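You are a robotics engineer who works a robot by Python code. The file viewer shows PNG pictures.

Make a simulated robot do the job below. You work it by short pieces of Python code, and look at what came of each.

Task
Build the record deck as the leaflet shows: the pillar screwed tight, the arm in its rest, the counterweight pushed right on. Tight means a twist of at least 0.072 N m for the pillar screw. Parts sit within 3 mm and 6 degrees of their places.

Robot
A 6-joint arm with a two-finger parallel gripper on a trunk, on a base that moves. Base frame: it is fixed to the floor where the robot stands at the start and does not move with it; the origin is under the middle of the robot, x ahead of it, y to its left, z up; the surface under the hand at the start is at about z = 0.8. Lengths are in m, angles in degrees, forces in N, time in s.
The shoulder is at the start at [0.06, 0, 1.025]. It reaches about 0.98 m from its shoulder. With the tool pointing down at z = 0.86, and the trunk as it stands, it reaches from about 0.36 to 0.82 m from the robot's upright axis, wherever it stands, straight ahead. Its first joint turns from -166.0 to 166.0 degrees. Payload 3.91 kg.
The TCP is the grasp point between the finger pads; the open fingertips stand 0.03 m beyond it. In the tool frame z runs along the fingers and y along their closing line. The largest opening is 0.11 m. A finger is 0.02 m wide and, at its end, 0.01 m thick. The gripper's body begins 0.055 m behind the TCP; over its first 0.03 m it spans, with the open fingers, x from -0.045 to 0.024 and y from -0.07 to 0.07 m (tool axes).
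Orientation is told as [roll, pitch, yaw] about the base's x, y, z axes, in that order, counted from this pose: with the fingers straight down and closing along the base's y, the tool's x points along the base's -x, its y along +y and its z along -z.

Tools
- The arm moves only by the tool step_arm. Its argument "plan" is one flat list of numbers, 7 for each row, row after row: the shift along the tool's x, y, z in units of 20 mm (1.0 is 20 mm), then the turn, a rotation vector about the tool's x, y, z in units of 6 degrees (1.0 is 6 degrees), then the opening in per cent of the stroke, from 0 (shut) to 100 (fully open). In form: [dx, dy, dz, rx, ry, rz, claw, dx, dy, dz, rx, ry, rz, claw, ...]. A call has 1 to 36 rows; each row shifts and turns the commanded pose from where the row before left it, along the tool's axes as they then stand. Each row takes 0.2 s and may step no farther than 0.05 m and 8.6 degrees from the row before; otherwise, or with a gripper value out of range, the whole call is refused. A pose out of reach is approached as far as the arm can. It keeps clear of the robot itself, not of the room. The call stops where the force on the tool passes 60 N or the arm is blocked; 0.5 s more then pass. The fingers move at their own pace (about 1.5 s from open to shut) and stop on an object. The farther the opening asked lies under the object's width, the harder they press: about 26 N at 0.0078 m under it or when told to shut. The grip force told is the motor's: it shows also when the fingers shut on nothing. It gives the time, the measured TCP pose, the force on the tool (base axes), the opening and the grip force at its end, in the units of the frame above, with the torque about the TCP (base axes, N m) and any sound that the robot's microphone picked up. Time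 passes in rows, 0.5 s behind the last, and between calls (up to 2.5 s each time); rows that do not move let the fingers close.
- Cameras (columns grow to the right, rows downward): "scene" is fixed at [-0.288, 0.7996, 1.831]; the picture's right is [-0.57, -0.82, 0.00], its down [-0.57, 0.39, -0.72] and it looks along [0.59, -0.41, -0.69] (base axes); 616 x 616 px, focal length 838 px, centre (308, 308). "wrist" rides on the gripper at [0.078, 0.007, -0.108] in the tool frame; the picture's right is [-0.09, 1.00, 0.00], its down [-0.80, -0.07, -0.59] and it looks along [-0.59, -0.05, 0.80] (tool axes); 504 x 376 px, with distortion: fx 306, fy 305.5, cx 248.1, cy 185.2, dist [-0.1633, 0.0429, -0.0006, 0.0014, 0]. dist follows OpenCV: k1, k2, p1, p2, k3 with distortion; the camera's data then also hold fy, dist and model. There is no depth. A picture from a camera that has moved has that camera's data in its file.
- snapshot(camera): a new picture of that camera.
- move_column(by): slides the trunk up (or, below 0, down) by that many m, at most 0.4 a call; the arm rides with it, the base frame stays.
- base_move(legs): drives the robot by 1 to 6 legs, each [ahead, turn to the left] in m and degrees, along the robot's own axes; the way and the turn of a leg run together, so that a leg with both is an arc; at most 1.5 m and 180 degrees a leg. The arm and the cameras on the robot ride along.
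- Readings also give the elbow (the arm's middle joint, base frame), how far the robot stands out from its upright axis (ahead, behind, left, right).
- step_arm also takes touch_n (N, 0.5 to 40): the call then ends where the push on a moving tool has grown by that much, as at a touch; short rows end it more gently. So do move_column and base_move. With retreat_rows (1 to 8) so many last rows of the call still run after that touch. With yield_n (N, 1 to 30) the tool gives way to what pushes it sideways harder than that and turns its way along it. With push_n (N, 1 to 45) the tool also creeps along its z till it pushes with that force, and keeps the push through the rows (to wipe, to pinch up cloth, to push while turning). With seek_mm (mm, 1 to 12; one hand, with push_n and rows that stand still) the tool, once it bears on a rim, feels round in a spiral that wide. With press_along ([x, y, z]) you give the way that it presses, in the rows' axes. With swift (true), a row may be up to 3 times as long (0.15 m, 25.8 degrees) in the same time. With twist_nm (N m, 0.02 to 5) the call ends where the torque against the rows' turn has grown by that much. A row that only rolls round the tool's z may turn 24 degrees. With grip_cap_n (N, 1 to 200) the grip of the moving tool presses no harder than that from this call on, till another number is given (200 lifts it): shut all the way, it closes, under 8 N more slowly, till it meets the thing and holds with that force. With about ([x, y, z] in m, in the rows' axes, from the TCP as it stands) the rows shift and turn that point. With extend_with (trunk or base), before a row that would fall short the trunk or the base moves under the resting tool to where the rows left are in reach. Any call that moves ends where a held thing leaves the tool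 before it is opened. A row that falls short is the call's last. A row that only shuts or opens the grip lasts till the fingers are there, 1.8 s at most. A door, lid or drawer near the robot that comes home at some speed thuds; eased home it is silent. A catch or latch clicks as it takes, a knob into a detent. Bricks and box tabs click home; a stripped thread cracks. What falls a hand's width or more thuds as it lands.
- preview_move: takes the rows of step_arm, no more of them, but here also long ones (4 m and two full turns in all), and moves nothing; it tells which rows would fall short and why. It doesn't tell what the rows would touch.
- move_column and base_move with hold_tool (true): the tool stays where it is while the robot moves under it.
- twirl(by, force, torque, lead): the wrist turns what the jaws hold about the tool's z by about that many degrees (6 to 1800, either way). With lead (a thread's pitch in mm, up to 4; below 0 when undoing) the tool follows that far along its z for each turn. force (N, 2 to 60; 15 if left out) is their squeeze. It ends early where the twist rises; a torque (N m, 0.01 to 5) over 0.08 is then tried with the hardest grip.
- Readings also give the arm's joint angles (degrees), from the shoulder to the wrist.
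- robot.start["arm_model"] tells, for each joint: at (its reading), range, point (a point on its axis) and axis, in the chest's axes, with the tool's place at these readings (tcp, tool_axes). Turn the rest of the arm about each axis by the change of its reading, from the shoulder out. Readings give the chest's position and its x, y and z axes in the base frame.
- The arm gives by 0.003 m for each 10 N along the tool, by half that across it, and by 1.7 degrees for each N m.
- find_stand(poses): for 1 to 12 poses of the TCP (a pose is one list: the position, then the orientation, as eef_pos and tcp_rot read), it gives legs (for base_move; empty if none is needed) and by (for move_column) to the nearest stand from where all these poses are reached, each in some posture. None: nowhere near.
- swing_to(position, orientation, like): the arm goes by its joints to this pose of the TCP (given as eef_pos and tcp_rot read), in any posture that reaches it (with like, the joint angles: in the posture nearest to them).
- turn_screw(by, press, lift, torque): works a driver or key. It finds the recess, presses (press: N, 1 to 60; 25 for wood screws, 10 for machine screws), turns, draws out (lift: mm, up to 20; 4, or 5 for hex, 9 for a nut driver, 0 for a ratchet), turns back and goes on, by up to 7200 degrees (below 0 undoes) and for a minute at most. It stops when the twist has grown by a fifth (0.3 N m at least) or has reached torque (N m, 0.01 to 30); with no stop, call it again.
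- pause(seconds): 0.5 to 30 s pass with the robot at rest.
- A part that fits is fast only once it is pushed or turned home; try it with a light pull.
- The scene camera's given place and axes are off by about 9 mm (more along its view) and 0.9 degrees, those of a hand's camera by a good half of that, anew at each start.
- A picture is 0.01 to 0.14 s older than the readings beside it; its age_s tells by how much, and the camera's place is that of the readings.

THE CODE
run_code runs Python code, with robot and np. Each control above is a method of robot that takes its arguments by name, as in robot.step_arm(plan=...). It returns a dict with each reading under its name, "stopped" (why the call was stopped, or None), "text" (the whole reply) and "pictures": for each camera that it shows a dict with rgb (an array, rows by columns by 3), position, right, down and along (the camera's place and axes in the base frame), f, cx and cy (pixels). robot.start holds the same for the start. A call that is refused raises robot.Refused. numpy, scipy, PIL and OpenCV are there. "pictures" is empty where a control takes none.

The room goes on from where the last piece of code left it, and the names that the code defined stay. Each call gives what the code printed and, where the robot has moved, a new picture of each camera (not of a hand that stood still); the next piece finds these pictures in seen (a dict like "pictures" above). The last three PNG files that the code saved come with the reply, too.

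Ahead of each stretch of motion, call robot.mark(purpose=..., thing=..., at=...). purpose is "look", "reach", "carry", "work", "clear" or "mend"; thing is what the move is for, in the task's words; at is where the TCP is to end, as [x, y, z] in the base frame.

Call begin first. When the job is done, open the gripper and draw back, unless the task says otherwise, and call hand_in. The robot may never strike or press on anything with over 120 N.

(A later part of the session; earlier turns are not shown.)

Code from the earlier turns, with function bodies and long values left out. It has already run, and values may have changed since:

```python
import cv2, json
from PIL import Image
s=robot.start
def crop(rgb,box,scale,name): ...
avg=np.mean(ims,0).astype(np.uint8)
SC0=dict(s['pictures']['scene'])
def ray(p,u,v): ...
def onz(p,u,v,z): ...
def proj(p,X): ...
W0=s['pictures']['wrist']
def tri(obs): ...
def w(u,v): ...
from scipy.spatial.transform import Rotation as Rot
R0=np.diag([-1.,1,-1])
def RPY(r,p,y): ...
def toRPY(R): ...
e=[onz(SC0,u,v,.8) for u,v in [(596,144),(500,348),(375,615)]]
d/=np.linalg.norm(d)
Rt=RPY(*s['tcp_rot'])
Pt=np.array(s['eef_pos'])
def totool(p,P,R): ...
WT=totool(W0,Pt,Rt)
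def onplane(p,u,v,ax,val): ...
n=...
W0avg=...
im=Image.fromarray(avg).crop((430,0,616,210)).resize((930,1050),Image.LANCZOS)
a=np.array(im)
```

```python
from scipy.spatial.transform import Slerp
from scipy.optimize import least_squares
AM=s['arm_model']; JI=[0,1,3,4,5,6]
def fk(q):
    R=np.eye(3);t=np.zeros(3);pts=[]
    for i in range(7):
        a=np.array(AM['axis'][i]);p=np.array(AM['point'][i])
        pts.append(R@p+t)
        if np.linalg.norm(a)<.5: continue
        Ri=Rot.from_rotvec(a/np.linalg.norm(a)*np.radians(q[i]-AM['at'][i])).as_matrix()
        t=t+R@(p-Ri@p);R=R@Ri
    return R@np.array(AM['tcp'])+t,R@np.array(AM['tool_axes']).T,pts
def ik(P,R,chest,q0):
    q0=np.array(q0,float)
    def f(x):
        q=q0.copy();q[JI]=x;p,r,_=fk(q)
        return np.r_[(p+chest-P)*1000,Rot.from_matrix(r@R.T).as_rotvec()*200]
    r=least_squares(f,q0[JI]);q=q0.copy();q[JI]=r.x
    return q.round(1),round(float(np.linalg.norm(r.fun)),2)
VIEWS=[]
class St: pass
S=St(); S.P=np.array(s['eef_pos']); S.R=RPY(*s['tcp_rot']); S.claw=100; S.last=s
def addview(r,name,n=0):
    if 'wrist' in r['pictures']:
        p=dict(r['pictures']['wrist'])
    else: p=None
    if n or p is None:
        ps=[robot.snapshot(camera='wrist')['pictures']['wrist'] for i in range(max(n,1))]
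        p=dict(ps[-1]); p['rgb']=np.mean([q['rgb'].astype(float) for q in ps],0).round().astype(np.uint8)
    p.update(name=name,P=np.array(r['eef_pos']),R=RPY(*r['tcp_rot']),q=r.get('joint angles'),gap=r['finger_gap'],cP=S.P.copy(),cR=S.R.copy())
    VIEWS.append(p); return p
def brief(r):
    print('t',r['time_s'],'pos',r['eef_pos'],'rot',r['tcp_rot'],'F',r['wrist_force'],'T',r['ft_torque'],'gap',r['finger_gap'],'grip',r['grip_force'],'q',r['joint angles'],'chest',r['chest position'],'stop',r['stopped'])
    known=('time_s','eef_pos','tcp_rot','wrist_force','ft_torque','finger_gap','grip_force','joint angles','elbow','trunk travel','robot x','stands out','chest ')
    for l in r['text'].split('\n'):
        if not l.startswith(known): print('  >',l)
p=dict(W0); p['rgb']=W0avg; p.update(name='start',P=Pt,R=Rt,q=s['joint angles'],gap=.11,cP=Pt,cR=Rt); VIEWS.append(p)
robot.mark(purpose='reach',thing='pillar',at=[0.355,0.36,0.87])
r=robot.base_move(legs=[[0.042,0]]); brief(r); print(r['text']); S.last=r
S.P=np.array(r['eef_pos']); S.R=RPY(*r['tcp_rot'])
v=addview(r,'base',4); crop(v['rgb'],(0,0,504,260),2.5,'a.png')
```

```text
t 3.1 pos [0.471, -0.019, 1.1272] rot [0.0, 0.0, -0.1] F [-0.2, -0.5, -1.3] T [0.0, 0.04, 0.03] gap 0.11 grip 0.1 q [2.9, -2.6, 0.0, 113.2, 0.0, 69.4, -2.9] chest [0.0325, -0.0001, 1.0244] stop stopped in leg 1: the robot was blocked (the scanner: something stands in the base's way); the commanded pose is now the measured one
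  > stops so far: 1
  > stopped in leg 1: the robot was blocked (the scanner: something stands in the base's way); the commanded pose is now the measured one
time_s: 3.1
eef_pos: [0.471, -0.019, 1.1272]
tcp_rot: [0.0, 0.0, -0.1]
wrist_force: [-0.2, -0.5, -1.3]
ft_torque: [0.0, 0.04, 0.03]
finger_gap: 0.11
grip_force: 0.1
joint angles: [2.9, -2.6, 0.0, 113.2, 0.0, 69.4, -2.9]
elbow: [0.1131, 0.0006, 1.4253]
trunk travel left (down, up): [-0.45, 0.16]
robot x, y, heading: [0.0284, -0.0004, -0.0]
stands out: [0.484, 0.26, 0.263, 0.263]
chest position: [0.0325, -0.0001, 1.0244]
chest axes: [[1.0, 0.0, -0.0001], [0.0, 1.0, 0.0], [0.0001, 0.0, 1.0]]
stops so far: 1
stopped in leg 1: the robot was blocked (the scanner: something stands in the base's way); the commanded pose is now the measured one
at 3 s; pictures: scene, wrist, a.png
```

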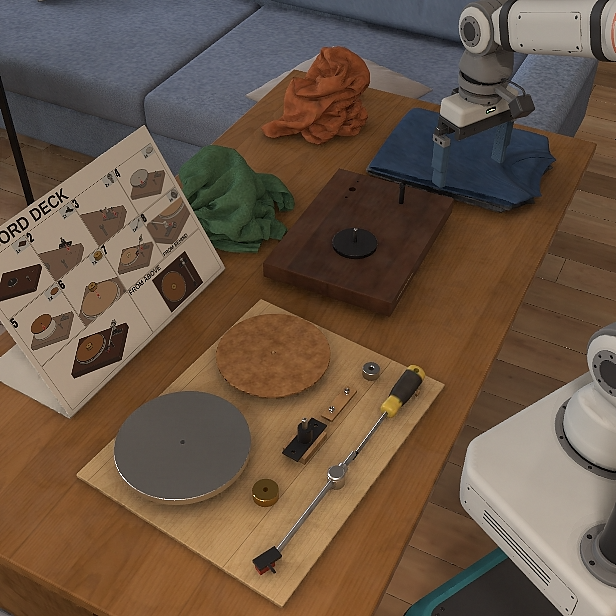

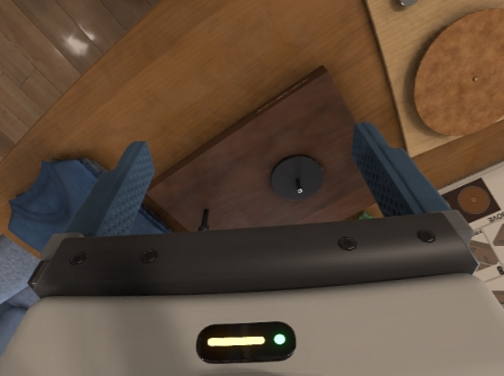

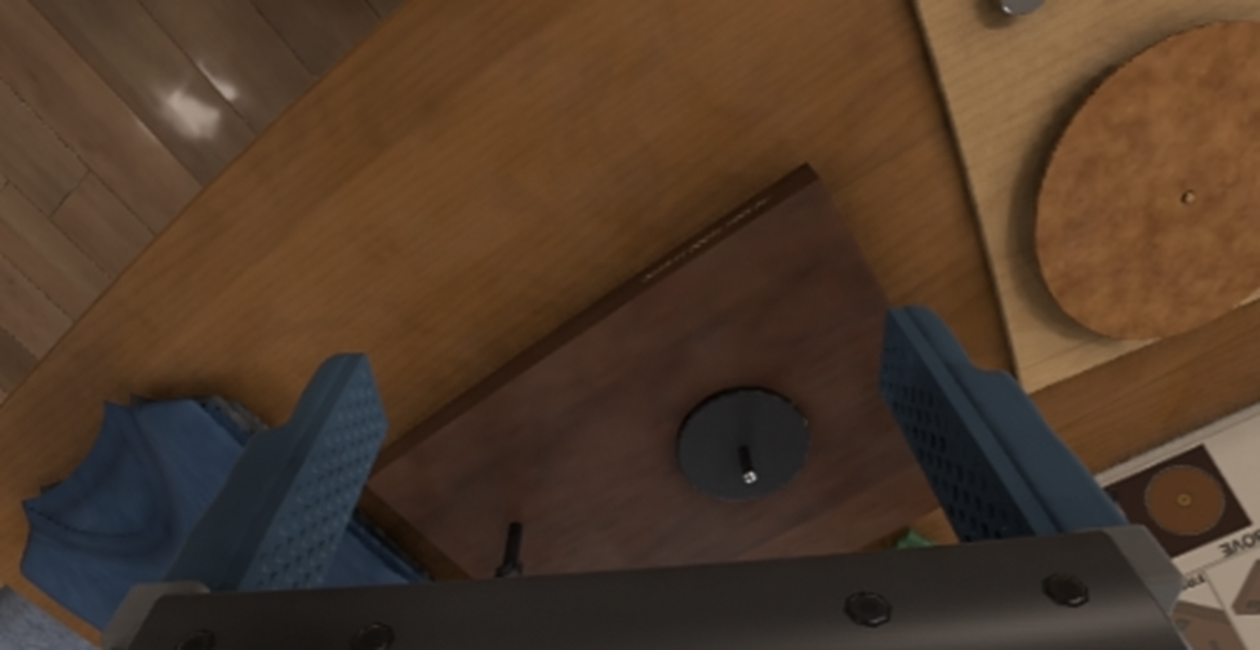

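```python
def rows_through(wps,P=None,R=None,claw=None,step=0.035,ang=7.0,ease=True,minrows=1):
    """wps: list of (P,R,claw). smooth polyline -> rows"""
    P=S.P.copy() if P is None else P; R=S.R.copy() if R is None else R; claw=S.claw if claw is None else claw
    Ps=[P]+[np.array(w_[0],float) for w_ in wps]; Rs=[R]+[w_[1] for w_ in wps]; Cs=[claw]+[w_[2] for w_ in wps]
    L=[max(np.linalg.norm(Ps[i+1]-Ps[i])/step,np.degrees(Rot.from_matrix(Rs[i].T@Rs[i+1]).magnitude())/ang,1e-3) for i in range(len(wps))]
    T=np.r_[0,np.cumsum(L)]
    n=max(int(np.ceil(T[-1]+(1.0 if ease and T[-1]>1.5 else 0))),minrows)
    wt=np.ones(n)
    if ease and n>=3: wt[0]=wt[-1]=0.5
    ts=np.cumsum(wt)/wt.sum()*T[-1]; ts[-1]=T[-1]
    sl=Slerp(T,Rot.from_matrix(np.array(Rs)))
    poses=[(np.array([np.interp(t,T,[p[k] for p in Ps]) for k in range(3)]),sl(min(t,T[-1])).as_matrix(),float(np.interp(t,T,Cs))) for t in ts]
    return poses
def to_plan(poses,P=None,R=None):
    P=S.P.copy() if P is None else P; R=S.R.copy() if R is None else R
    plan=[]
    for p,r,c in poses:
        plan+=list(R.T@(p-P)/0.02)+list(np.degrees(Rot.from_matrix(R.T@r).as_rotvec())/6)+[c]
        P,R=p,r
    return [round(float(x),5) for x in plan]
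def run(poses,show=True,**kw):
    r=robot.step_arm(plan=to_plan(poses),**kw); S.last=r
    S.claw=poses[-1][2]
    if r['stopped'] or 'measured one' in r['text'] or any(k in kw for k in('push_n','yield_n')):
        S.P=np.array(r['eef_pos']);S.R=RPY(*r['tcp_rot'])
    else: S.P,S.R=poses[-1][0].copy(),poses[-1][1].copy()
    if show:
        brief(r); print('  err mm',((np.array(r['eef_pos'])-poses[-1][0])*1000).round(1),'deg',np.degrees(Rot.from_matrix(RPY(*r['tcp_rot'])@poses[-1][1].T).as_rotvec()).round(2))
    return r
def go(wps,step=0.035,ang=7.0,ease=True,minrows=1,**kw):
    return run(rows_through(wps,step=step,ang=ang,ease=ease,minrows=minrows),**kw)
def prev(wps,**kw):
    r=robot.preview_move(plan=to_plan(rows_through(wps,**kw))); print(r['text']); return r
prev([([0.36,0.17,1.06],RPY(0,0,21.5),100),([0.345,0.33,1.0],RPY(0,0,21.5),100)])
r=go([([0.36,0.17,1.06],RPY(0,0,21.5),100)])
v=addview(r,'w1',4); crop(v['rgb'],(0,0,504,260),2.5,'a.png')
r=go([([0.345,0.33,1.0],RPY(0,0,21.5),100)])
v=addview(r,'w2',4); crop(v['rgb'],(0,0,504,260),2.5,'b.png')
```

```text
every row is in reach
t 5.2 pos [0.3601, 0.1692, 1.0582] rot [-0.1, 0.2, 21.8] F [0.1, 0.5, -0.3] T [-0.03, 0.01, -0.02] gap 0.11 grip 0.0 q [-32.4, -7.9, 0.0, 129.7, 0.0, 58.3, 10.7] chest [0.0327, 0.0001, 1.0245] stop None
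  > joints allow a turn about the tool's z of: [160.0, -180.0]
  > stops so far: 1
  err mm [ 0.1 -0.8 -1.8] deg [-0.17  0.15  0.3 ]
t 7.0 pos [0.3442, 0.3289, 0.9985] rot [0.0, 0.0, 21.7] F [0.3, -0.4, -0.7] T [0.02, -0.01, -0.01] gap 0.11 grip 0.1 q [-52.6, 10.0, 0.0, 119.9, 0.0, 50.0, 30.8] chest [0.0324, -0.0002, 1.0245] stop None
  > joints allow a turn about the tool's z of: [140.0, -200.0]
  > stops so far: 1
  err mm [-0.8 -1.1 -1.5] deg [0.  0.  0.2]
at 7 s; pictures: scene, wrist, a.png, b.png
```

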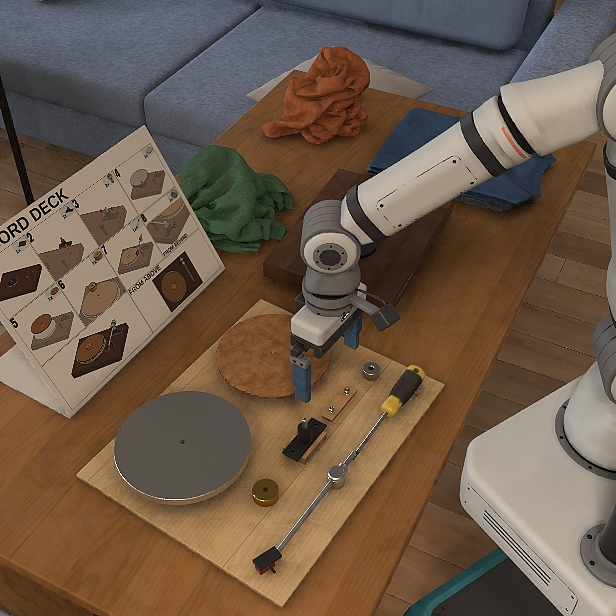

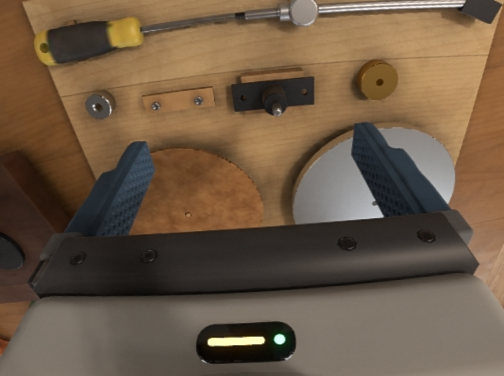

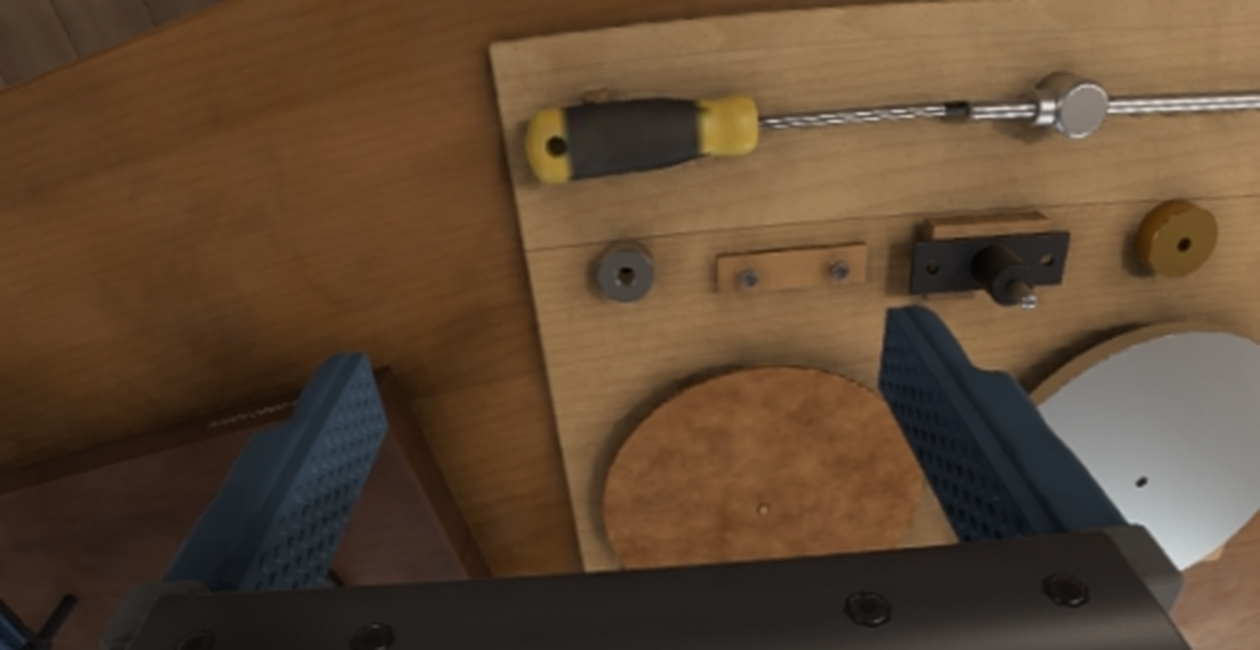

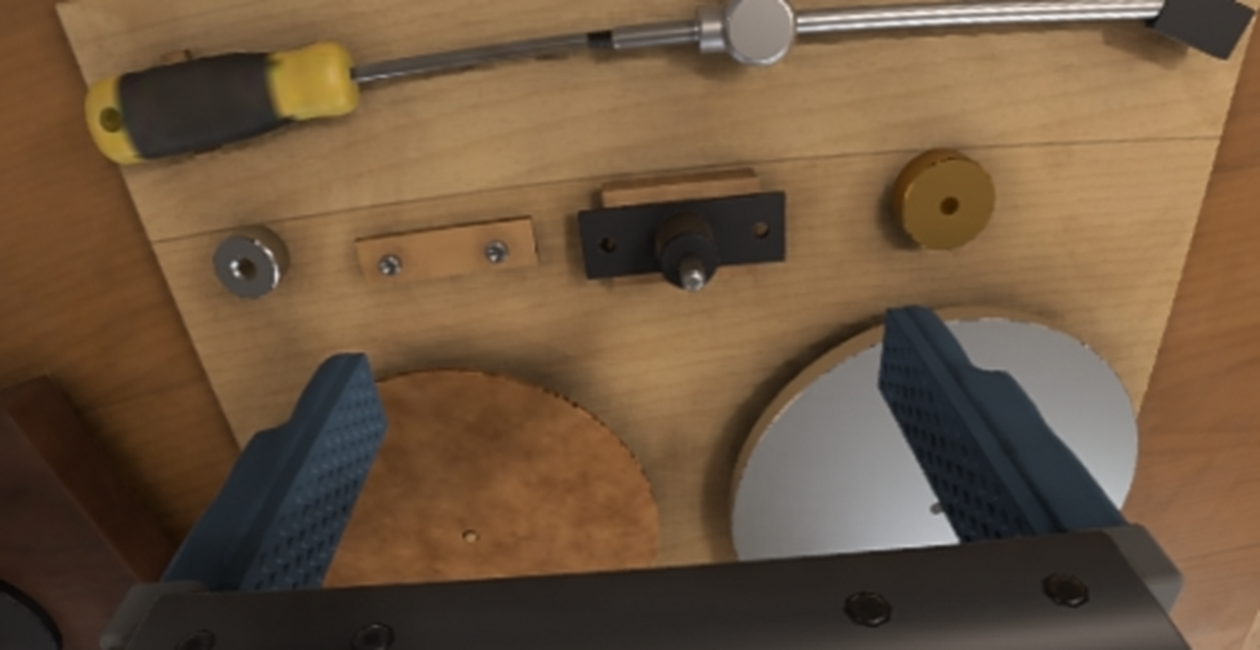

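```python
V={v['name']:v for v in VIEWS}
for v in VIEWS:
    t=totool(v,v['P'],v['R']); 
    print(v['name'],t['position'].round(4),t['right'].round(4),t['along'].round(4))
def zoom(rgb,box,sc,name=None,pts=None,gamma=1.0,tick=10):
    x0,y0,x1,y1=box
    a=rgb[y0:y1,x0:x1].astype(np.float32)
    if gamma!=1: a=255*(a/255)**gamma
    a=cv2.resize(a,None,fx=sc,fy=sc,interpolation=cv2.INTER_CUBIC).clip(0,255).astype(np.uint8).copy()
    for x in range((x0//tick+1)*tick,x1,tick):
        X=int((x-x0+.5)*sc); cv2.line(a,(X,0),(X,6),(0,255,255),1); cv2.putText(a,str(x),(X-12,17),0,.35,(0,255,255),1)
    for y in range((y0//tick+1)*tick,y1,tick):
        Y=int((y-y0+.5)*sc); cv2.line(a,(0,Y),(6,Y),(0,255,255),1); cv2.putText(a,str(y),(7,Y+4),0,.35,(0,255,255),1)
    if pts is not None:
        for u,v_ in np.atleast_2d(pts):
            if np.isfinite(u) and abs(u)<5000 and abs(v_)<5000: cv2.circle(a,(int(round((u-x0+.5)*sc-.5)),int(round((v_-y0+.5)*sc-.5))),1,(0,255,0),-1)
    if name: Image.fromarray(a).save(name)
    return a
def blob(rgb,u,v,r=3,sign=-1):
    g=rgb.astype(float).mean(2)
    for it in range(5):
        x0,y0=int(round(u)),int(round(v)); R_=r+2
        yy,xx=np.mgrid[y0-R_:y0+R_+1,x0-R_:x0+R_+1]; a=g[yy,xx]*sign
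        d=np.hypot(xx-u,yy-v); bg=np.median(a[(d>r)&(d<=r+1.5)])
        w_=np.clip(a-bg-0.2*(a[d<=r].max()-bg),0,None)*(d<=r)
        u,v=(w_*xx).sum()/w_.sum(),(w_*yy).sum()/w_.sum()
    return round(u,2),round(v,2)
zoom(V['w2']['rgb'],(70,50,330,130),5,'a.png',gamma=.7)
zoom(V['w1']['rgb'],(230,70,490,150),5,'b.png',gamma=.7)
zoom(avg,(245,355,395,510),8,'c.png',gamma=.7);
```

```text
start [ 0.0779  0.0083 -0.1073] [-8.750e-02  9.962e-01  2.000e-04] [-0.5914 -0.0521  0.8047]
base [ 0.0795  0.0076 -0.1072] [-0.0864  0.9963  0.0012] [-0.5918 -0.0522  0.8044]
w1 [ 0.0786  0.0079 -0.1073] [-0.0907  0.9958 -0.0022] [-0.5925 -0.0522  0.8039]
w2 [ 0.0778  0.0081 -0.109 ] [-0.0854  0.9963 -0.0011] [-0.5928 -0.0499  0.8039]
at 7 s; pictures: a.png, b.png, c.png
```

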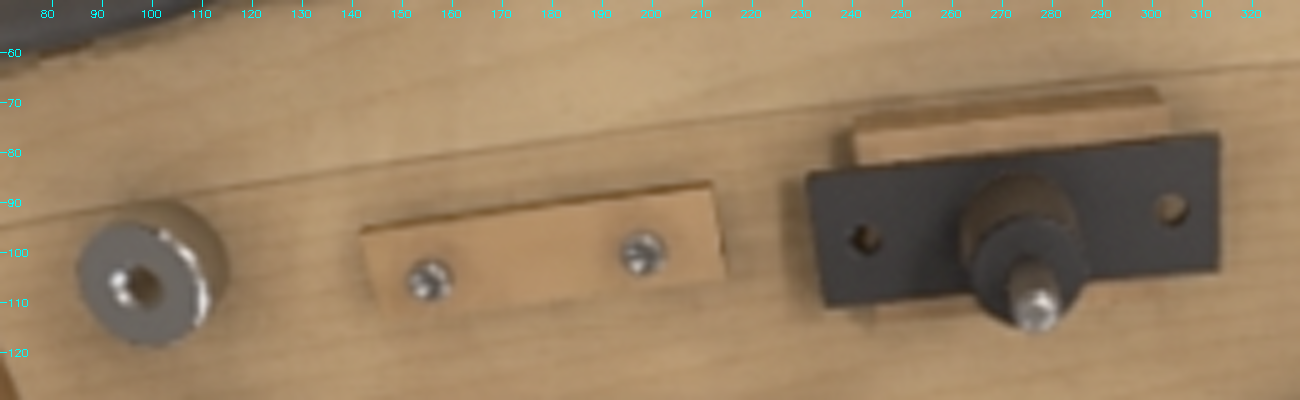

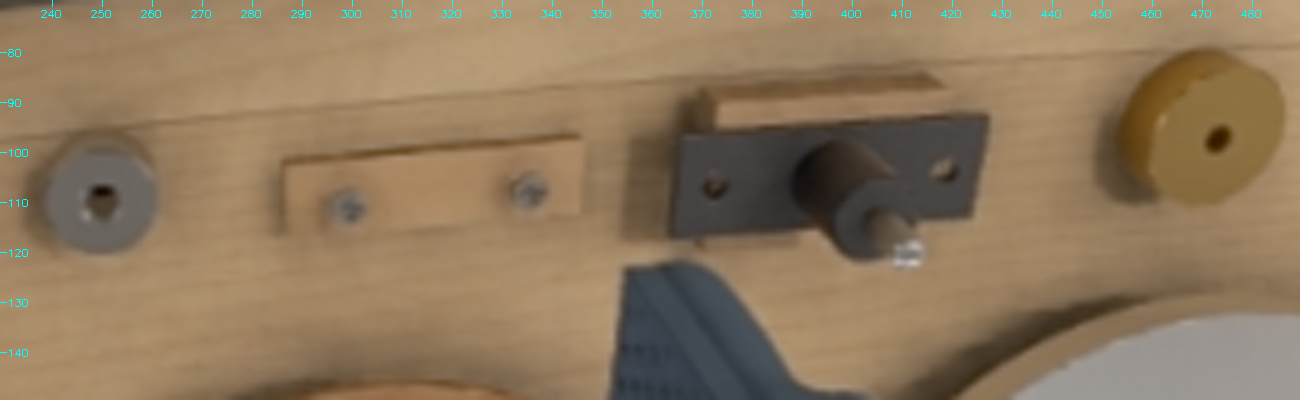

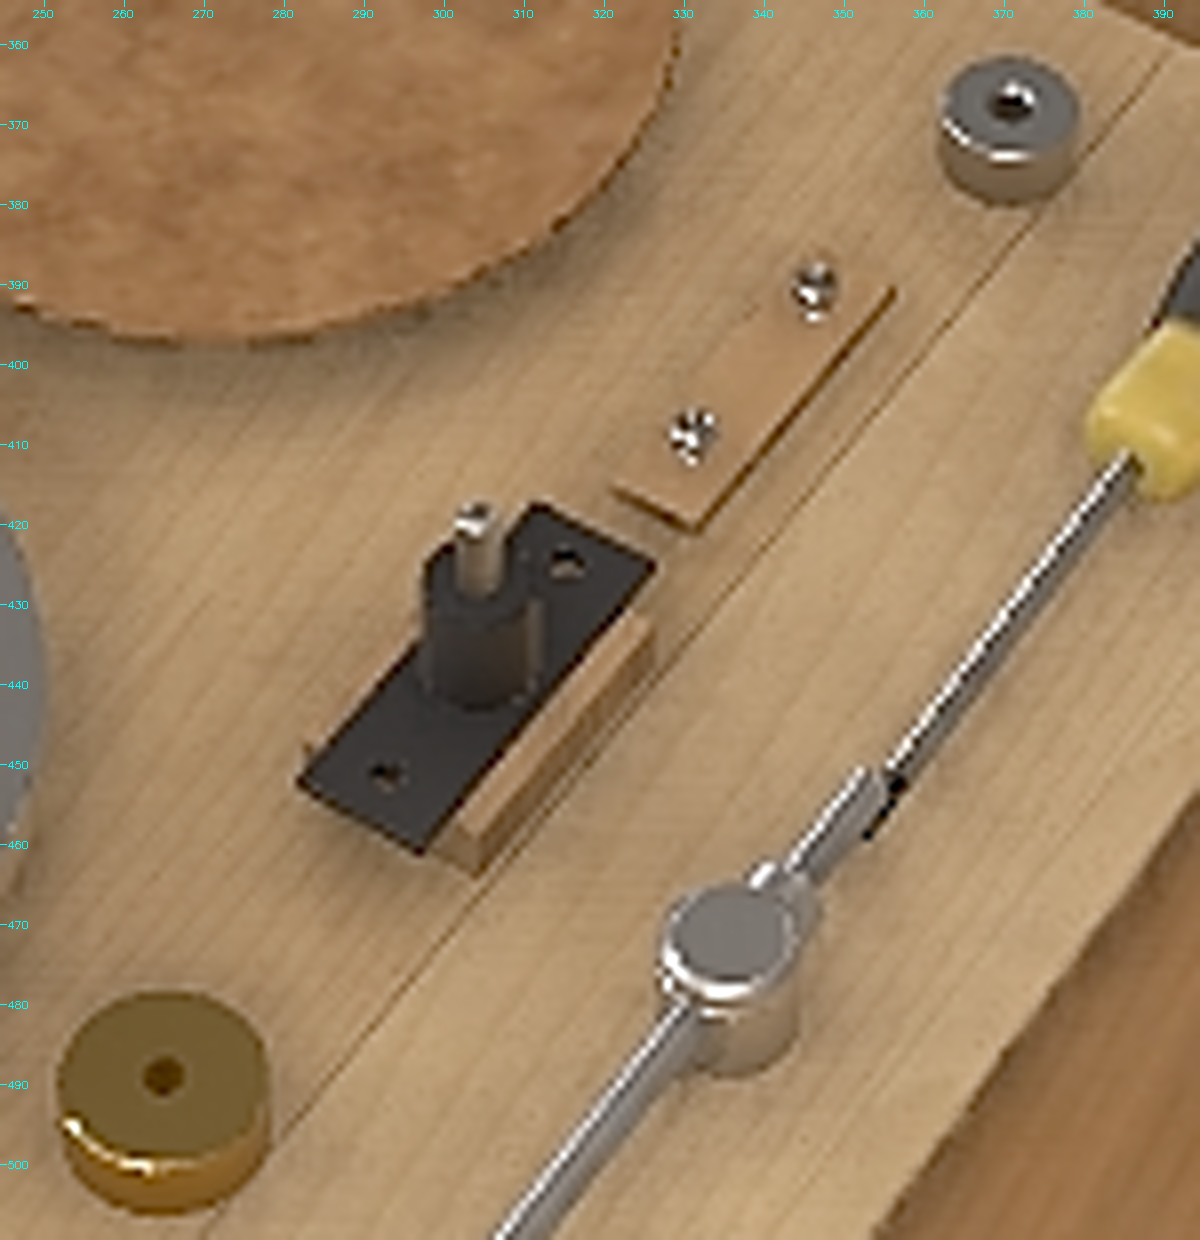

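```python
def camR(p): return np.array([p['right'],p['down'],p['along']]).T
def orth(M):
    U,_,Vt=np.linalg.svd(M); return U@Vt
Mp=np.mean([totool(v,v['P'],v['R'])['position'] for v in VIEWS],0); MR=orth(np.mean([v['R'].T@camR(v) for v in VIEWS],0))
print(Mp,MR)
chs={'start':[-0.0001,0.0004,1.0243],'base':[0.0325,-0.0001,1.0244],'w1':[0.0327,0.0001,1.0245],'w2':[0.0324,-0.0002,1.0245]}
for v in VIEWS:
    R=orth(camR(v))@MR.T; P=v['position']-R@Mp
    pf,rf,_=fk(v['q']); pf=pf+chs[v['name']]
    f=lambda a:(np.array(a)*1000).round(1)
    g=lambda A:np.degrees(Rot.from_matrix(A@v['cR'].T).as_rotvec()).round(2)
    print(v['name'],'cam',f(P-v['cP']),g(R),'eef',f(v['P']-v['cP']),g(v['R']),'fk',f(pf-v['cP']),g(rf))
zoom(avg,(320,160,470,320),7,'a.png',gamma=.55)
zoom(V['start']['rgb'],(130,0,504,240),3.4,'b.png',gamma=.6,tick=20)
zoom(V['base']['rgb'],(130,0,504,240),3.4,'c.png',gamma=.6,tick=20);
```

```text
[ 0.07845505  0.00795057 -0.10771011] [[-8.74942767e-02 -8.01108335e-01 -5.92089678e-01]
 [ 9.96164902e-01 -7.06546125e-02 -5.16082777e-02]
 [-4.90045339e-04 -5.94334385e-01  8.04217880e-01]]
start cam [ 0.4  0.2 -0.5] [-0.04  0.05  0.  ] eef [0. 0. 0.] [0. 0. 0.] fk [-0.6  0.9 -0.3] [-0.   -0.01  0.1 ]
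base cam [-1.1 -0.5 -0.5] [-0.09  0.03  0.07] eef [0. 0. 0.] [0. 0. 0.] fk [ 0.3 -0.3 -1.1] [-0.   -0.01  0.1 ]
w1 cam [ 0.1 -0.9 -2.1] [-0.06  0.15  0.11] eef [ 0.1 -0.8 -1.8] [-0.17  0.15  0.3 ] fk [-0.1 -0.3 -1.8] [-0.05  0.08  0.2 ]
w2 cam [-0.3 -0.5 -0.2] [ 0.04 -0.02  0.32] eef [-0.8 -1.1 -1.5] [0.  0.  0.2] fk [-0.5 -0.4 -1.3] [ 0.08 -0.07  0.3 ]
at 7 s; pictures: a.png, b.png, c.png
```

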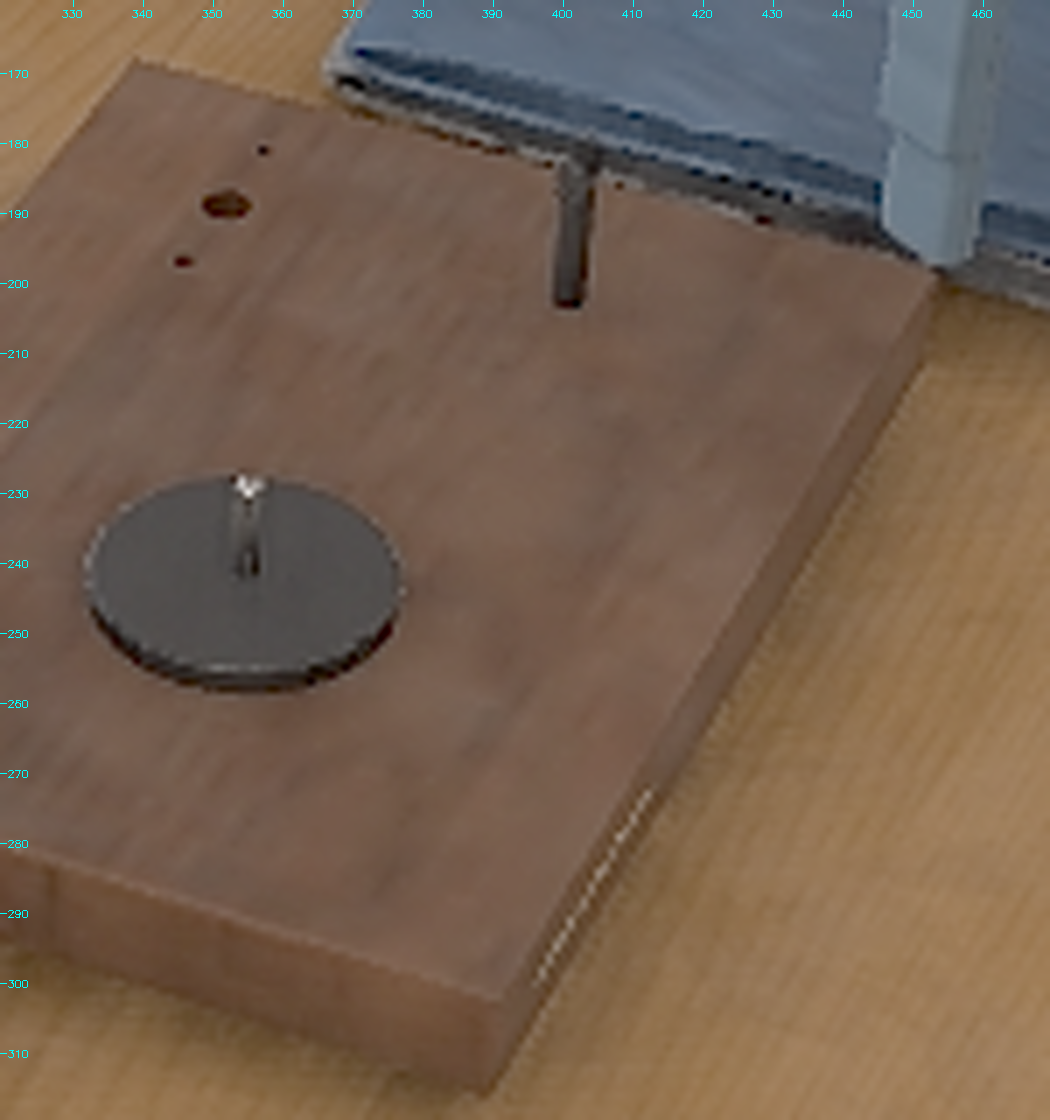

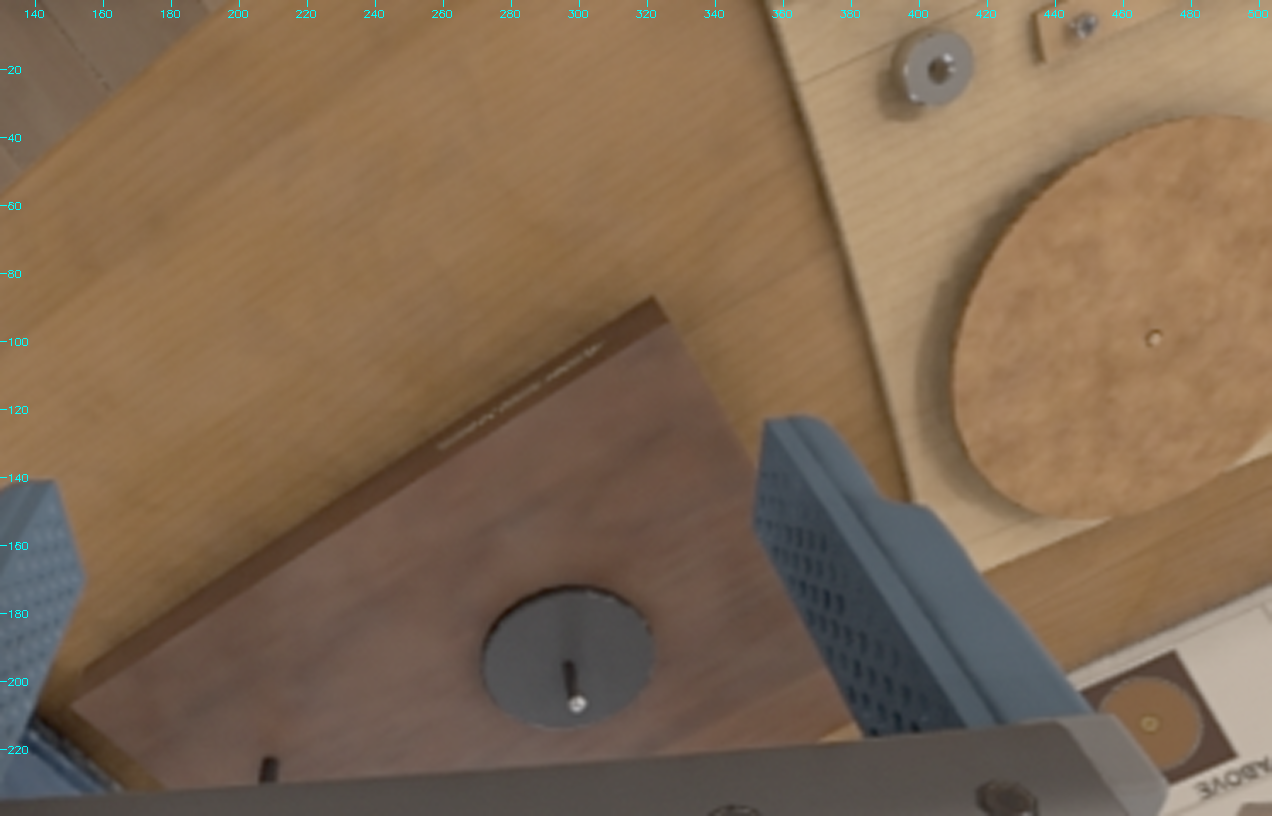

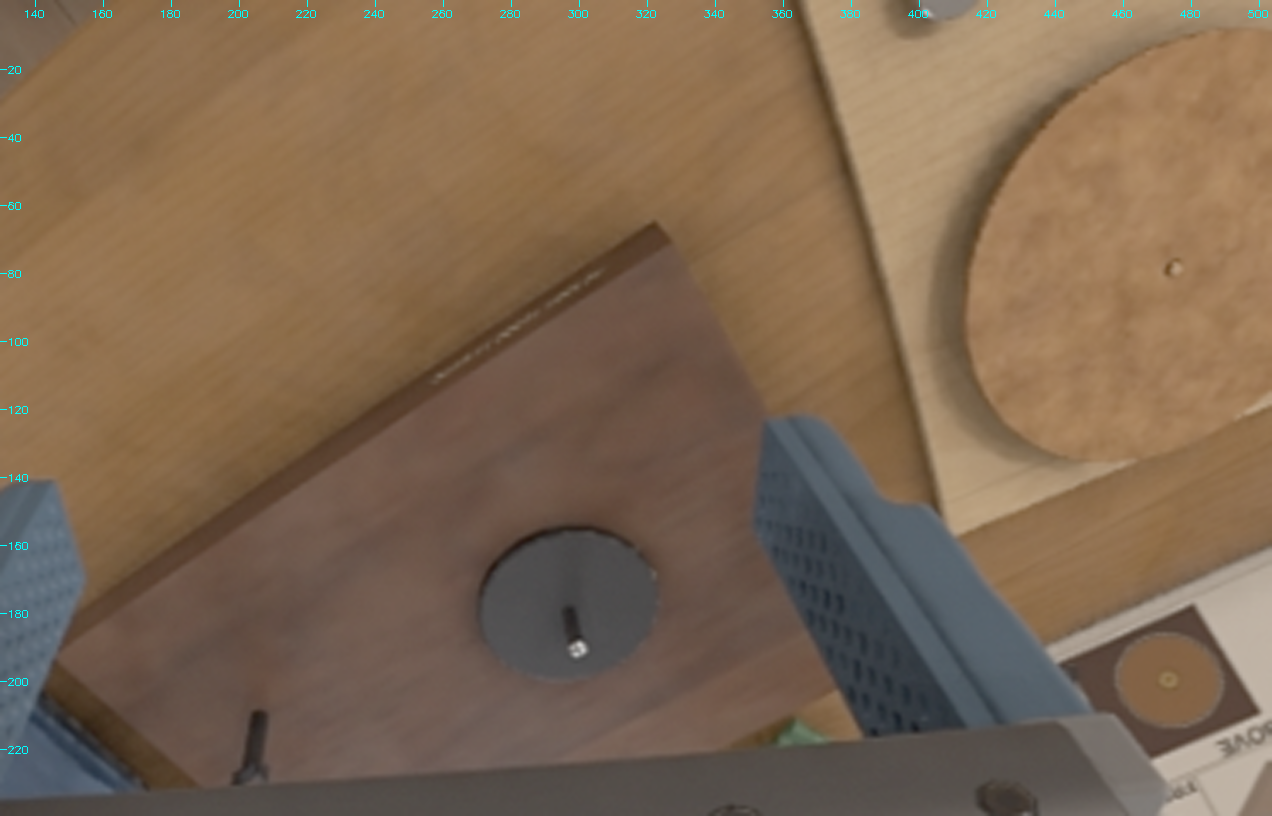

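```python
def best_pose(v,chest=None):
    R=orth(camR(v))@MR.T; P=v['position']-R@Mp
    pf,rf,_=fk(v['q']); pf=pf+np.array(v['chest'])
    Pm=(P+v['P']+pf)/3; Rm=orth(R+v['R']+1.5*rf)
    return Pm,Rm
for v in VIEWS: v['chest']=chs[v['name']]; v['bP'],v['bR']=best_pose(v)
_addview=addview
def addview(r,name,n=4):
    v=_addview(r,name,n); v['chest']=r['chest position']; v['bP'],v['bR']=best_pose(v); V[name]=v; return v
OBS={}
def ob(view,**kw):
    for k,uv in kw.items(): OBS[(view,k)]=uv
ob('w2',cw=(97.7,106.5),s2=(155.5,105.5),s1=(197.9,100.3),A=(230.9,83.9),B=(313.5,75.9),C=(313.7,103.7),D=(234.7,111.3),hL=(242.3,97.3),hR=(303.9,91.3),pin=(276.9,111.5),
   puck=blob(V['w2']['rgb'],379,82,4),mat=w(470,536),hub=w(760,29),tr2=w(57,6),plt=w(0,392),plb=w(46,376))
ob('w1',cw=(249.9,109.7),s2=(299.3,110.9),s1=(335.3,107.7),A=(365.9,96.5),B=(427.5,92.3),C=(424.1,112.9),D=(363.5,117.3),hL=(372.3,106.7),hR=(418.3,103.7),pin=(411.1,120.3),puck=(472.9,97.3),
   mat=w(763,509),plat=w(1141,482),hub=w(1082,110),tr2=w(491,44),plb=w(387,367),dh=w(556,146))
ob('scene',cw=(370.9,367.5),s2=(346.4,390.1),s1=(331,408.4),A=(326.75,425.25),B=(297,461.6),C=(281.4,452.1),D=(311.4,417.1),hL=(315.4,424.9),hR=(292.75,451.4),pin=(303.75,419.25),puck=(265,488.9),hub=(335.6,471.4),
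   mat=(273.2,352),plat=blob(avg,182,441.5,3),tr2=(444.3,384.2),plt=(391,302.3),plb=(389,315.6),sp=(354.9,228.8),sub=(354.5,241.3),pl3=(453.3,198.2),tr1=(260.8,298.7),rb=(400.7,202.4),dh=(416,370))
z34=lambda X,Y:(X/3.4-.5+130,Y/3.4-.5)
ob('start',cw=z34(939,67),s2=z34(1084,26),mat=z34(1154,338),plt=z34(669,321),plb=z34(654,296),sp=z34(577,704),sub=z34(568,657.5),pl3=z34(70,706),rb=z34(269,760))
ob('base',mat=z34(1174,268),plt=z34(672,243),plb=z34(656,221),sp=z34(577,649),sub=z34(568,604.5),pl3=z34(52,665),tr1=z34(947,541),rb=z34(259,713))
del OBS[('w2','plt')]
ob('w2',dh=w(110,120))
FING=[((1,-1),(146.2,141.0)),((-1,-1),(155.0,169.5)),((1,1),(354.6,122.8)),((-1,1),(351.3,154.5))]
CAL=dict(he=np.zeros(6),sc=np.zeros(6),dv={},X={})
def wcam(P,R,he=None):
    he=CAL['he'] if he is None else he
    Rc=R@Rot.from_rotvec(he[3:]).as_matrix()@MR
    return dict(position=P+R@(Mp+he[:3]),right=Rc[:,0],down=Rc[:,1],along=Rc[:,2],f=W0['f'],fy=W0['fy'],cx=W0['cx'],cy=W0['cy'],dist=W0['dist'])
def scam(sc=None):
    sc=CAL['sc'] if sc is None else sc
    Rc=Rot.from_rotvec(sc[3:]).as_matrix()@orth(camR(SC0))
    return dict(position=SC0['position']+sc[:3],right=Rc[:,0],down=Rc[:,1],along=Rc[:,2],f=SC0['f'],cx=SC0['cx']-.5,cy=SC0['cy']-.5)
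def vpose(name,d=None):
    v=V[name]; d=CAL['dv'].get(name,np.zeros(6)) if d is None else d
    return v['bP']+d[:3],Rot.from_rotvec(d[3:]).as_matrix()@v['bR']
def cam(name):
    if name.startswith('scene'): return scam()
    return wcam(*vpose(name))
def BA(verbose=True,fw=1.0):
    names=sorted({k for (v,k) in OBS if sum(1 for (v2,k2) in OBS if k2==k)>=2}); vs=sorted({v for v,k in OBS if not v.startswith('scene')})
    X0=[CAL['X'][k] if k in CAL['X'] else tri([(cam(v),*uv) for (v,k2),uv in OBS.items() if k2==k])[0] for k in names]
    x0=np.r_[CAL['he'],CAL['sc'],.009,.055,.03,np.concatenate([CAL['dv'].get(v,np.zeros(6)) for v in vs]),np.ravel(X0)]
    byv={v:([names.index(k) for (v2,k) in OBS if v2==v and k in names],np.array([uv for (v2,k),uv in OBS.items() if v2==v and k in names])) for v in {v for v,k in OBS}}
    def f(x,det=False):
        he,sc,fg=x[:6],x[6:12],x[12:15];dv=x[15:15+6*len(vs)].reshape(-1,6);X=x[15+6*len(vs):].reshape(-1,3)
        res=[he[:3]/.004,he[3:]/.008,sc[:3]/.01,sc[3:]/.015,(fg-[.009,.055,.03])/[.001,.0004,.0006],(dv[:,:3]/.0004).ravel(),(dv[:,3:]/.001).ravel()];D={}
        c=wcam(np.zeros(3),np.eye(3),he)
        e=proj(c,np.array([[a*fg[0],b*fg[1],fg[2]] for (a,b),uv in FING]))-np.array([uv for _,uv in FING]); res.append(e.ravel()/.7*fw); D['fing']=e
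        for v,(ii,uv) in byv.items():
            if not ii: continue
            c=scam(sc) if v.startswith('scene') else wcam(*vpose(v,dv[vs.index(v)]),he)
            e=proj(c,X[ii])-uv; res.append(e.ravel()/.4); D[v]={names[i]:e[j].round(1) for j,i in enumerate(ii) if np.abs(e[j]).max()>.7}
        return D if det else np.concatenate(res)
    r=least_squares(f,x0,loss='soft_l1',f_scale=2,x_scale=.001);x=r.x
    CAL['he'],CAL['sc'],CAL['fg']=x[:6],x[6:12],x[12:15]
    CAL['dv']=dict(zip(vs,x[15:15+6*len(vs)].reshape(-1,6)));CAL['X']=dict(zip(names,x[15+6*len(vs):].reshape(-1,3)))
    sd=np.sqrt(np.diag(np.linalg.inv(r.jac.T@r.jac)))
    print('cost',round(r.cost,1),'n',len(r.fun)-len(x),'he',(x[:3]*1e3).round(1),np.degrees(x[3:6]).round(2),'sd',(sd[:3]*1e3).round(1),np.degrees(sd[3:6]).round(2),'sc',(x[6:9]*1e3).round(1),np.degrees(x[9:12]).round(2),'fg',x[12:15].round(4))
    print(f(x,True))
    if verbose:
        for i,k in enumerate(names): print(k,CAL['X'][k].round(4),(sd[15+6*len(vs)+3*i:][:3]*1e3).round(1))
BA()
```

```text
cost 27.9 n 85 he [ 0.7 -2.5 -5.1] [-0.33  0.22  0.34] sd [0.9 0.5 1.3] [0.13 0.23 0.13] sc [ -3.3 -11.8  -5.5] [-0.23 -0.37  0.95] fg [0.0093 0.0549 0.0301]
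{'fing': array([[-0.1611415 ,  0.06104769],
       [ 0.08769652,  0.58040386],
       [-0.01264385,  0.04076238],
       [-0.01665696, -0.62832915]]), 'w2': {}, 'w1': {'plb': array([ 0.7, -0.3])}, 'start': {}, 'scene': {'sub': array([0.5, 0.9])}, 'base': {'pl3': array([ 0. , -1.4])}}
A [0.3614 0.317  0.8218] [1.1 0.8 1.9]
B [0.3313 0.3908 0.8202] [1.1 0.9 2. ]
C [0.3568 0.4013 0.8221] [1.1 0.9 2. ]
D [0.3875 0.3276 0.8215] [1.2 0.8 1.9]
cw [0.4198 0.1887 0.8202] [1.2 0.8 1.7]
dh [0.3651 0.1416 0.8364] [1.1 0.7 1.9]
hL [0.3711 0.3311 0.8221] [1.1 0.8 1.9]
hR [0.3482 0.3869 0.8221] [1.1 0.9 2. ]
hub [0.2795 0.3584 0.8301] [1.  0.8 1.9]
mat [0.5326 0.3059 0.8273] [1.5 1.  1.8]
pin [0.3599 0.3592 0.8658] [1.  0.8 1.8]
pl3 [ 0.6883 -0.217   0.8333] [4.9 2.9 5.5]
plat [0.4452 0.5182 0.8358] [1.5 1.4 2.1]
plb [0.5087 0.0812 0.8094] [1.5 0.9 1.8]
plt [0.5084 0.0807 0.841 ] [1.4 0.8 1.9]
puck [0.316  0.4552 0.8211] [1.1 1.1 2. ]
rb [ 0.7307 -0.1177  0.8365] [3.6 1.5 3.8]
s1 [0.3884 0.2896 0.8161] [1.2 0.8 1.9]
s2 [0.4057 0.248  0.8158] [1.2 0.8 1.8]
sp [0.6739 0.0387 0.8758] [2.1 1.  2.4]
sub [0.6713 0.0387 0.8458] [2.2 1.1 2.7]
tr1 [0.68   0.2412 0.8013] [2.1 1.4 2.3]
tr2 [0.3368 0.1023 0.8037] [1.2 0.8 2. ]
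at 7 s; pictures: none, as the robot has not moved
```

```python
robot.mark(purpose='reach',thing='pillar',at=[0.3596,0.359,0.857])
r=go([([0.3596,0.359,0.915],RPY(0,0,22.0),45)],step=.025)
v=addview(r,'w3')
names=['A','B','C','D','hL','hR','pin','s1','s2','puck','cw','mat','plat']
pp=proj(cam('w3'),np.array([CAL['X'][k] for k in names])); print(dict(zip(names,pp.round(1).tolist())))
zoom(v['rgb'],(0,0,504,250),2.5,'a.png',pts=pp,gamma=.7,tick=20)
zoom(v['rgb'],(160,60,350,190),6,'b.png',pts=pp,gamma=.6);
```

```text
t 8.4 pos [0.3583, 0.3589, 0.9125] rot [-0.1, 0.2, 22.2] F [0.3, -0.2, 0.8] T [0.0, 0.0, 0.01] gap 0.0495 grip 0.1 q [-53.3, 22.0, 0.0, 118.9, 0.0, 39.3, 31.1] chest [0.0324, -0.0002, 1.0245] stop None
  > joints allow a turn about the tool's z of: [140.0, -200.0]
  > stops so far: 1
  err mm [-1.3 -0.1 -2.5] deg [-0.17  0.15  0.2 ]
{'A': [191.4, 91.7], 'B': [307.6, 80.4], 'C': [307.9, 118.5], 'D': [198.6, 128.5], 'hL': [208.1, 109.8], 'hR': [293.7, 101.9], 'pin': [251.5, 134.0], 's1': [149.5, 113.7], 's2': [94.9, 120.9], 'puck': [398.8, 89.4], 'cw': [21.8, 122.0], 'mat': [148.3, 254.5], 'plat': [385.9, 244.2]}
at 8 s; pictures: scene, wrist, a.png, b.png
```

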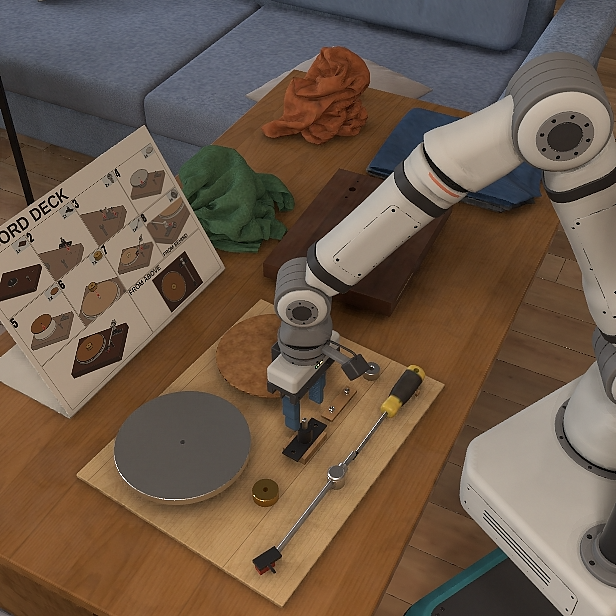

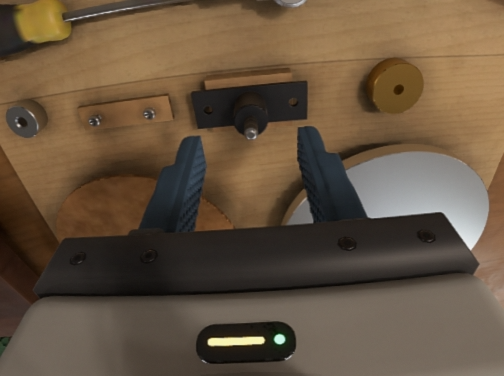

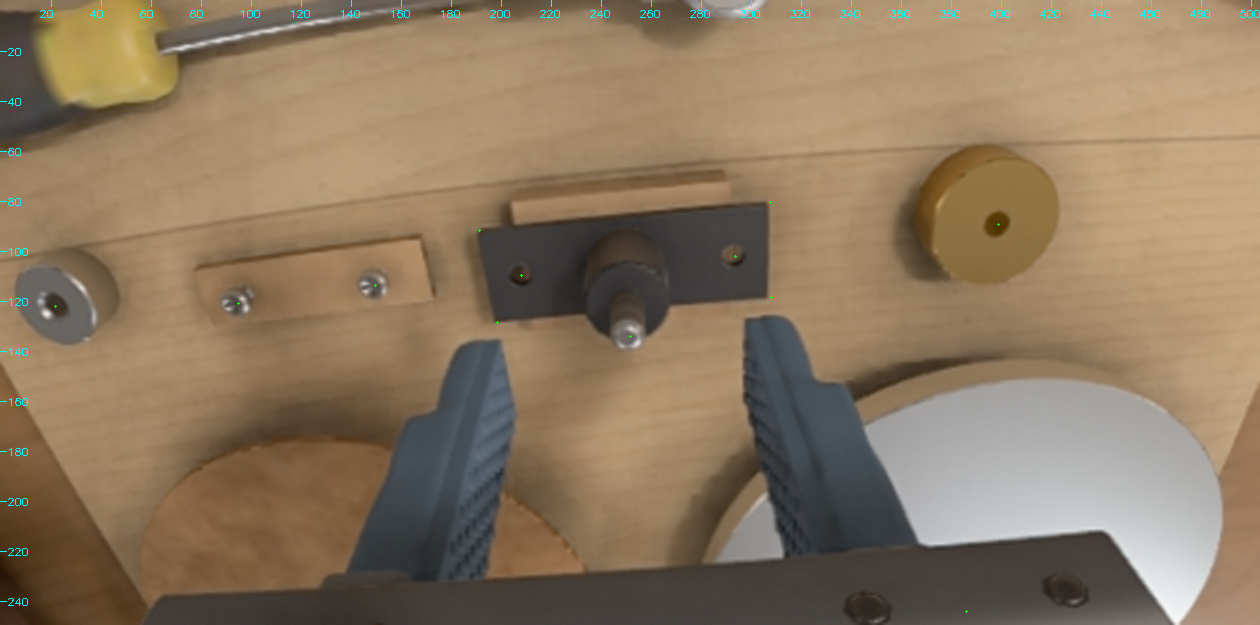

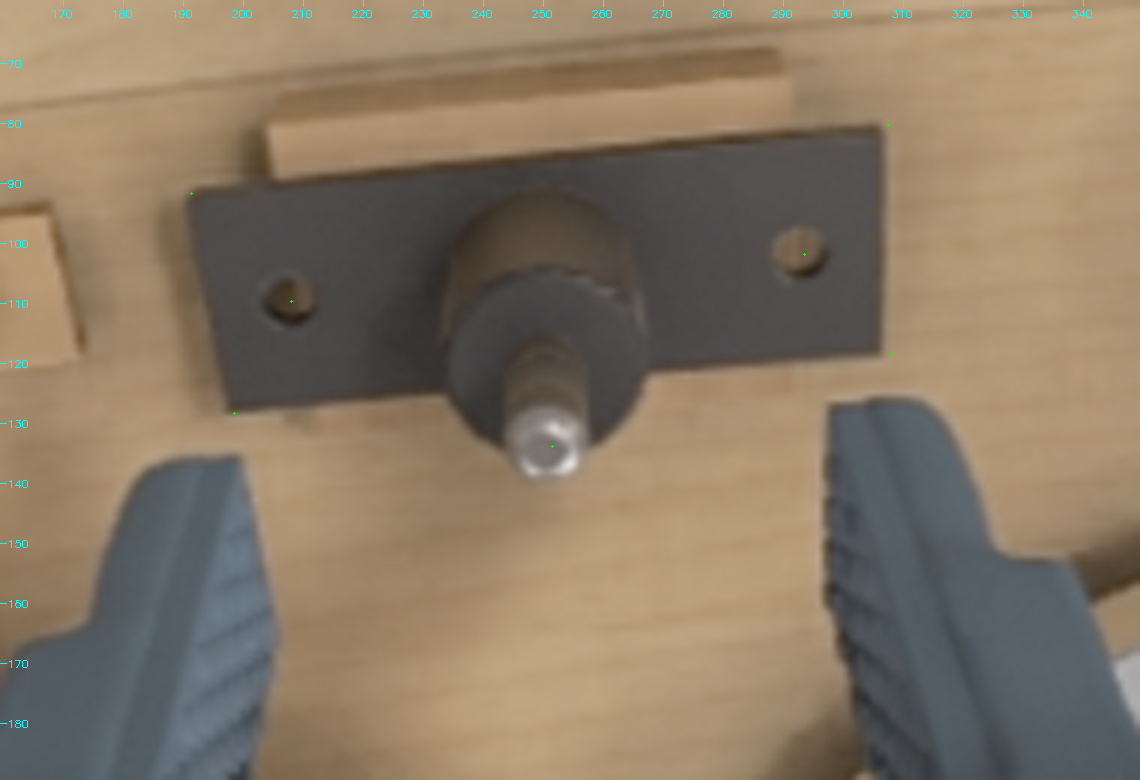

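```python
def zz(x0,y0,sc): return lambda X,Y:(round(X/sc-.5+x0,2),round(Y/sc-.5+y0,2))
z=zz(160,60,6)
ob('w3',A=z(187,191),B=z(884,125),C=z(883,354),D=z(229,412),hL=z(290,299),hR=z(800,252),pin=z(547,443),s1=w(373,284),s2=w(236,301),puck=blob(v['rgb'],398.4,89,6),cw=w(52,305))
BA(False)
for k in ['A','B','C','D','hL','hR','pin','s1','s2','puck','cw','mat','plat']: print(k,CAL['X'][k].round(4))
c=cam('w3'); ctr=(CAL['X']['hL']+CAL['X']['hR'])/2; print(ctr, np.mean([CAL['X'][k] for k in 'ABCD'],0), vpose('w3')[0]-S.P)
def circ(C,r,n=60,ax=(0,0,1)):
    ax=np.array(ax,float);ax/=np.linalg.norm(ax);a=np.cross(ax,[1,0,0] if abs(ax[0])<.9 else [0,1,0]);a/=np.linalg.norm(a);b=np.cross(ax,a)
    t=np.linspace(0,2*np.pi,n,endpoint=False); return np.array(C)+r*(np.outer(np.cos(t),a)+np.outer(np.sin(t),b))
pts=np.vstack([circ(ctr,.0105),circ(ctr+[0,0,.027],.0105),circ(ctr+[0,0,.027],.004,20),circ(ctr+[0,0,.044],.004,20)])
zoom(v['rgb'],(210,70,300,150),10,'a.png',pts=proj(c,pts),gamma=.6);
def sync(name,k=.7):
    P,R=vpose(name); v=V[name]
    S.P=S.P+k*(P-v['cP']); S.R=Rot.from_rotvec(k*Rot.from_matrix(R@v['cR'].T).as_rotvec()).as_matrix()@S.R
```

```text
cost 30.3 n 107 he [ 0.5 -2.3 -5.3] [-0.29  0.31  0.36] sd [0.8 0.4 1.3] [0.1  0.18 0.11] sc [ -1.5 -10.7  -6.4] [-0.32 -0.31  0.9 ] fg [0.0093 0.0549 0.0301]
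{'fing': array([[-0.14284805,  0.05082586],
       [ 0.09072479,  0.5725504 ],
       [-0.0297479 ,  0.05473507],
       [-0.00932768, -0.6031452 ]]), 'w2': {}, 'w1': {}, 'start': {}, 'w3': {}, 'scene': {'sub': array([0.5, 0.9])}, 'base': {'pl3': array([-0. , -1.5])}}
A [0.3611 0.3166 0.822 ]
B [0.3312 0.3904 0.8204]
C [0.3567 0.4006 0.8223]
D [0.3872 0.3271 0.8218]
hL [0.3708 0.3308 0.8221]
hR [0.3479 0.3863 0.8222]
pin [0.3596 0.3588 0.8659]
s1 [0.3881 0.2892 0.8163]
s2 [0.4052 0.2476 0.8161]
puck [0.3158 0.4547 0.8213]
cw [0.4192 0.1883 0.8209]
mat [0.532  0.3054 0.8275]
plat [0.4449 0.5175 0.8357]
[0.3593269  0.35858353 0.82219106] [0.35904843 0.35867468 0.82162945] [-0.00025179 -0.00070025 -0.00203278]
at 8 s; pictures: a.png
```

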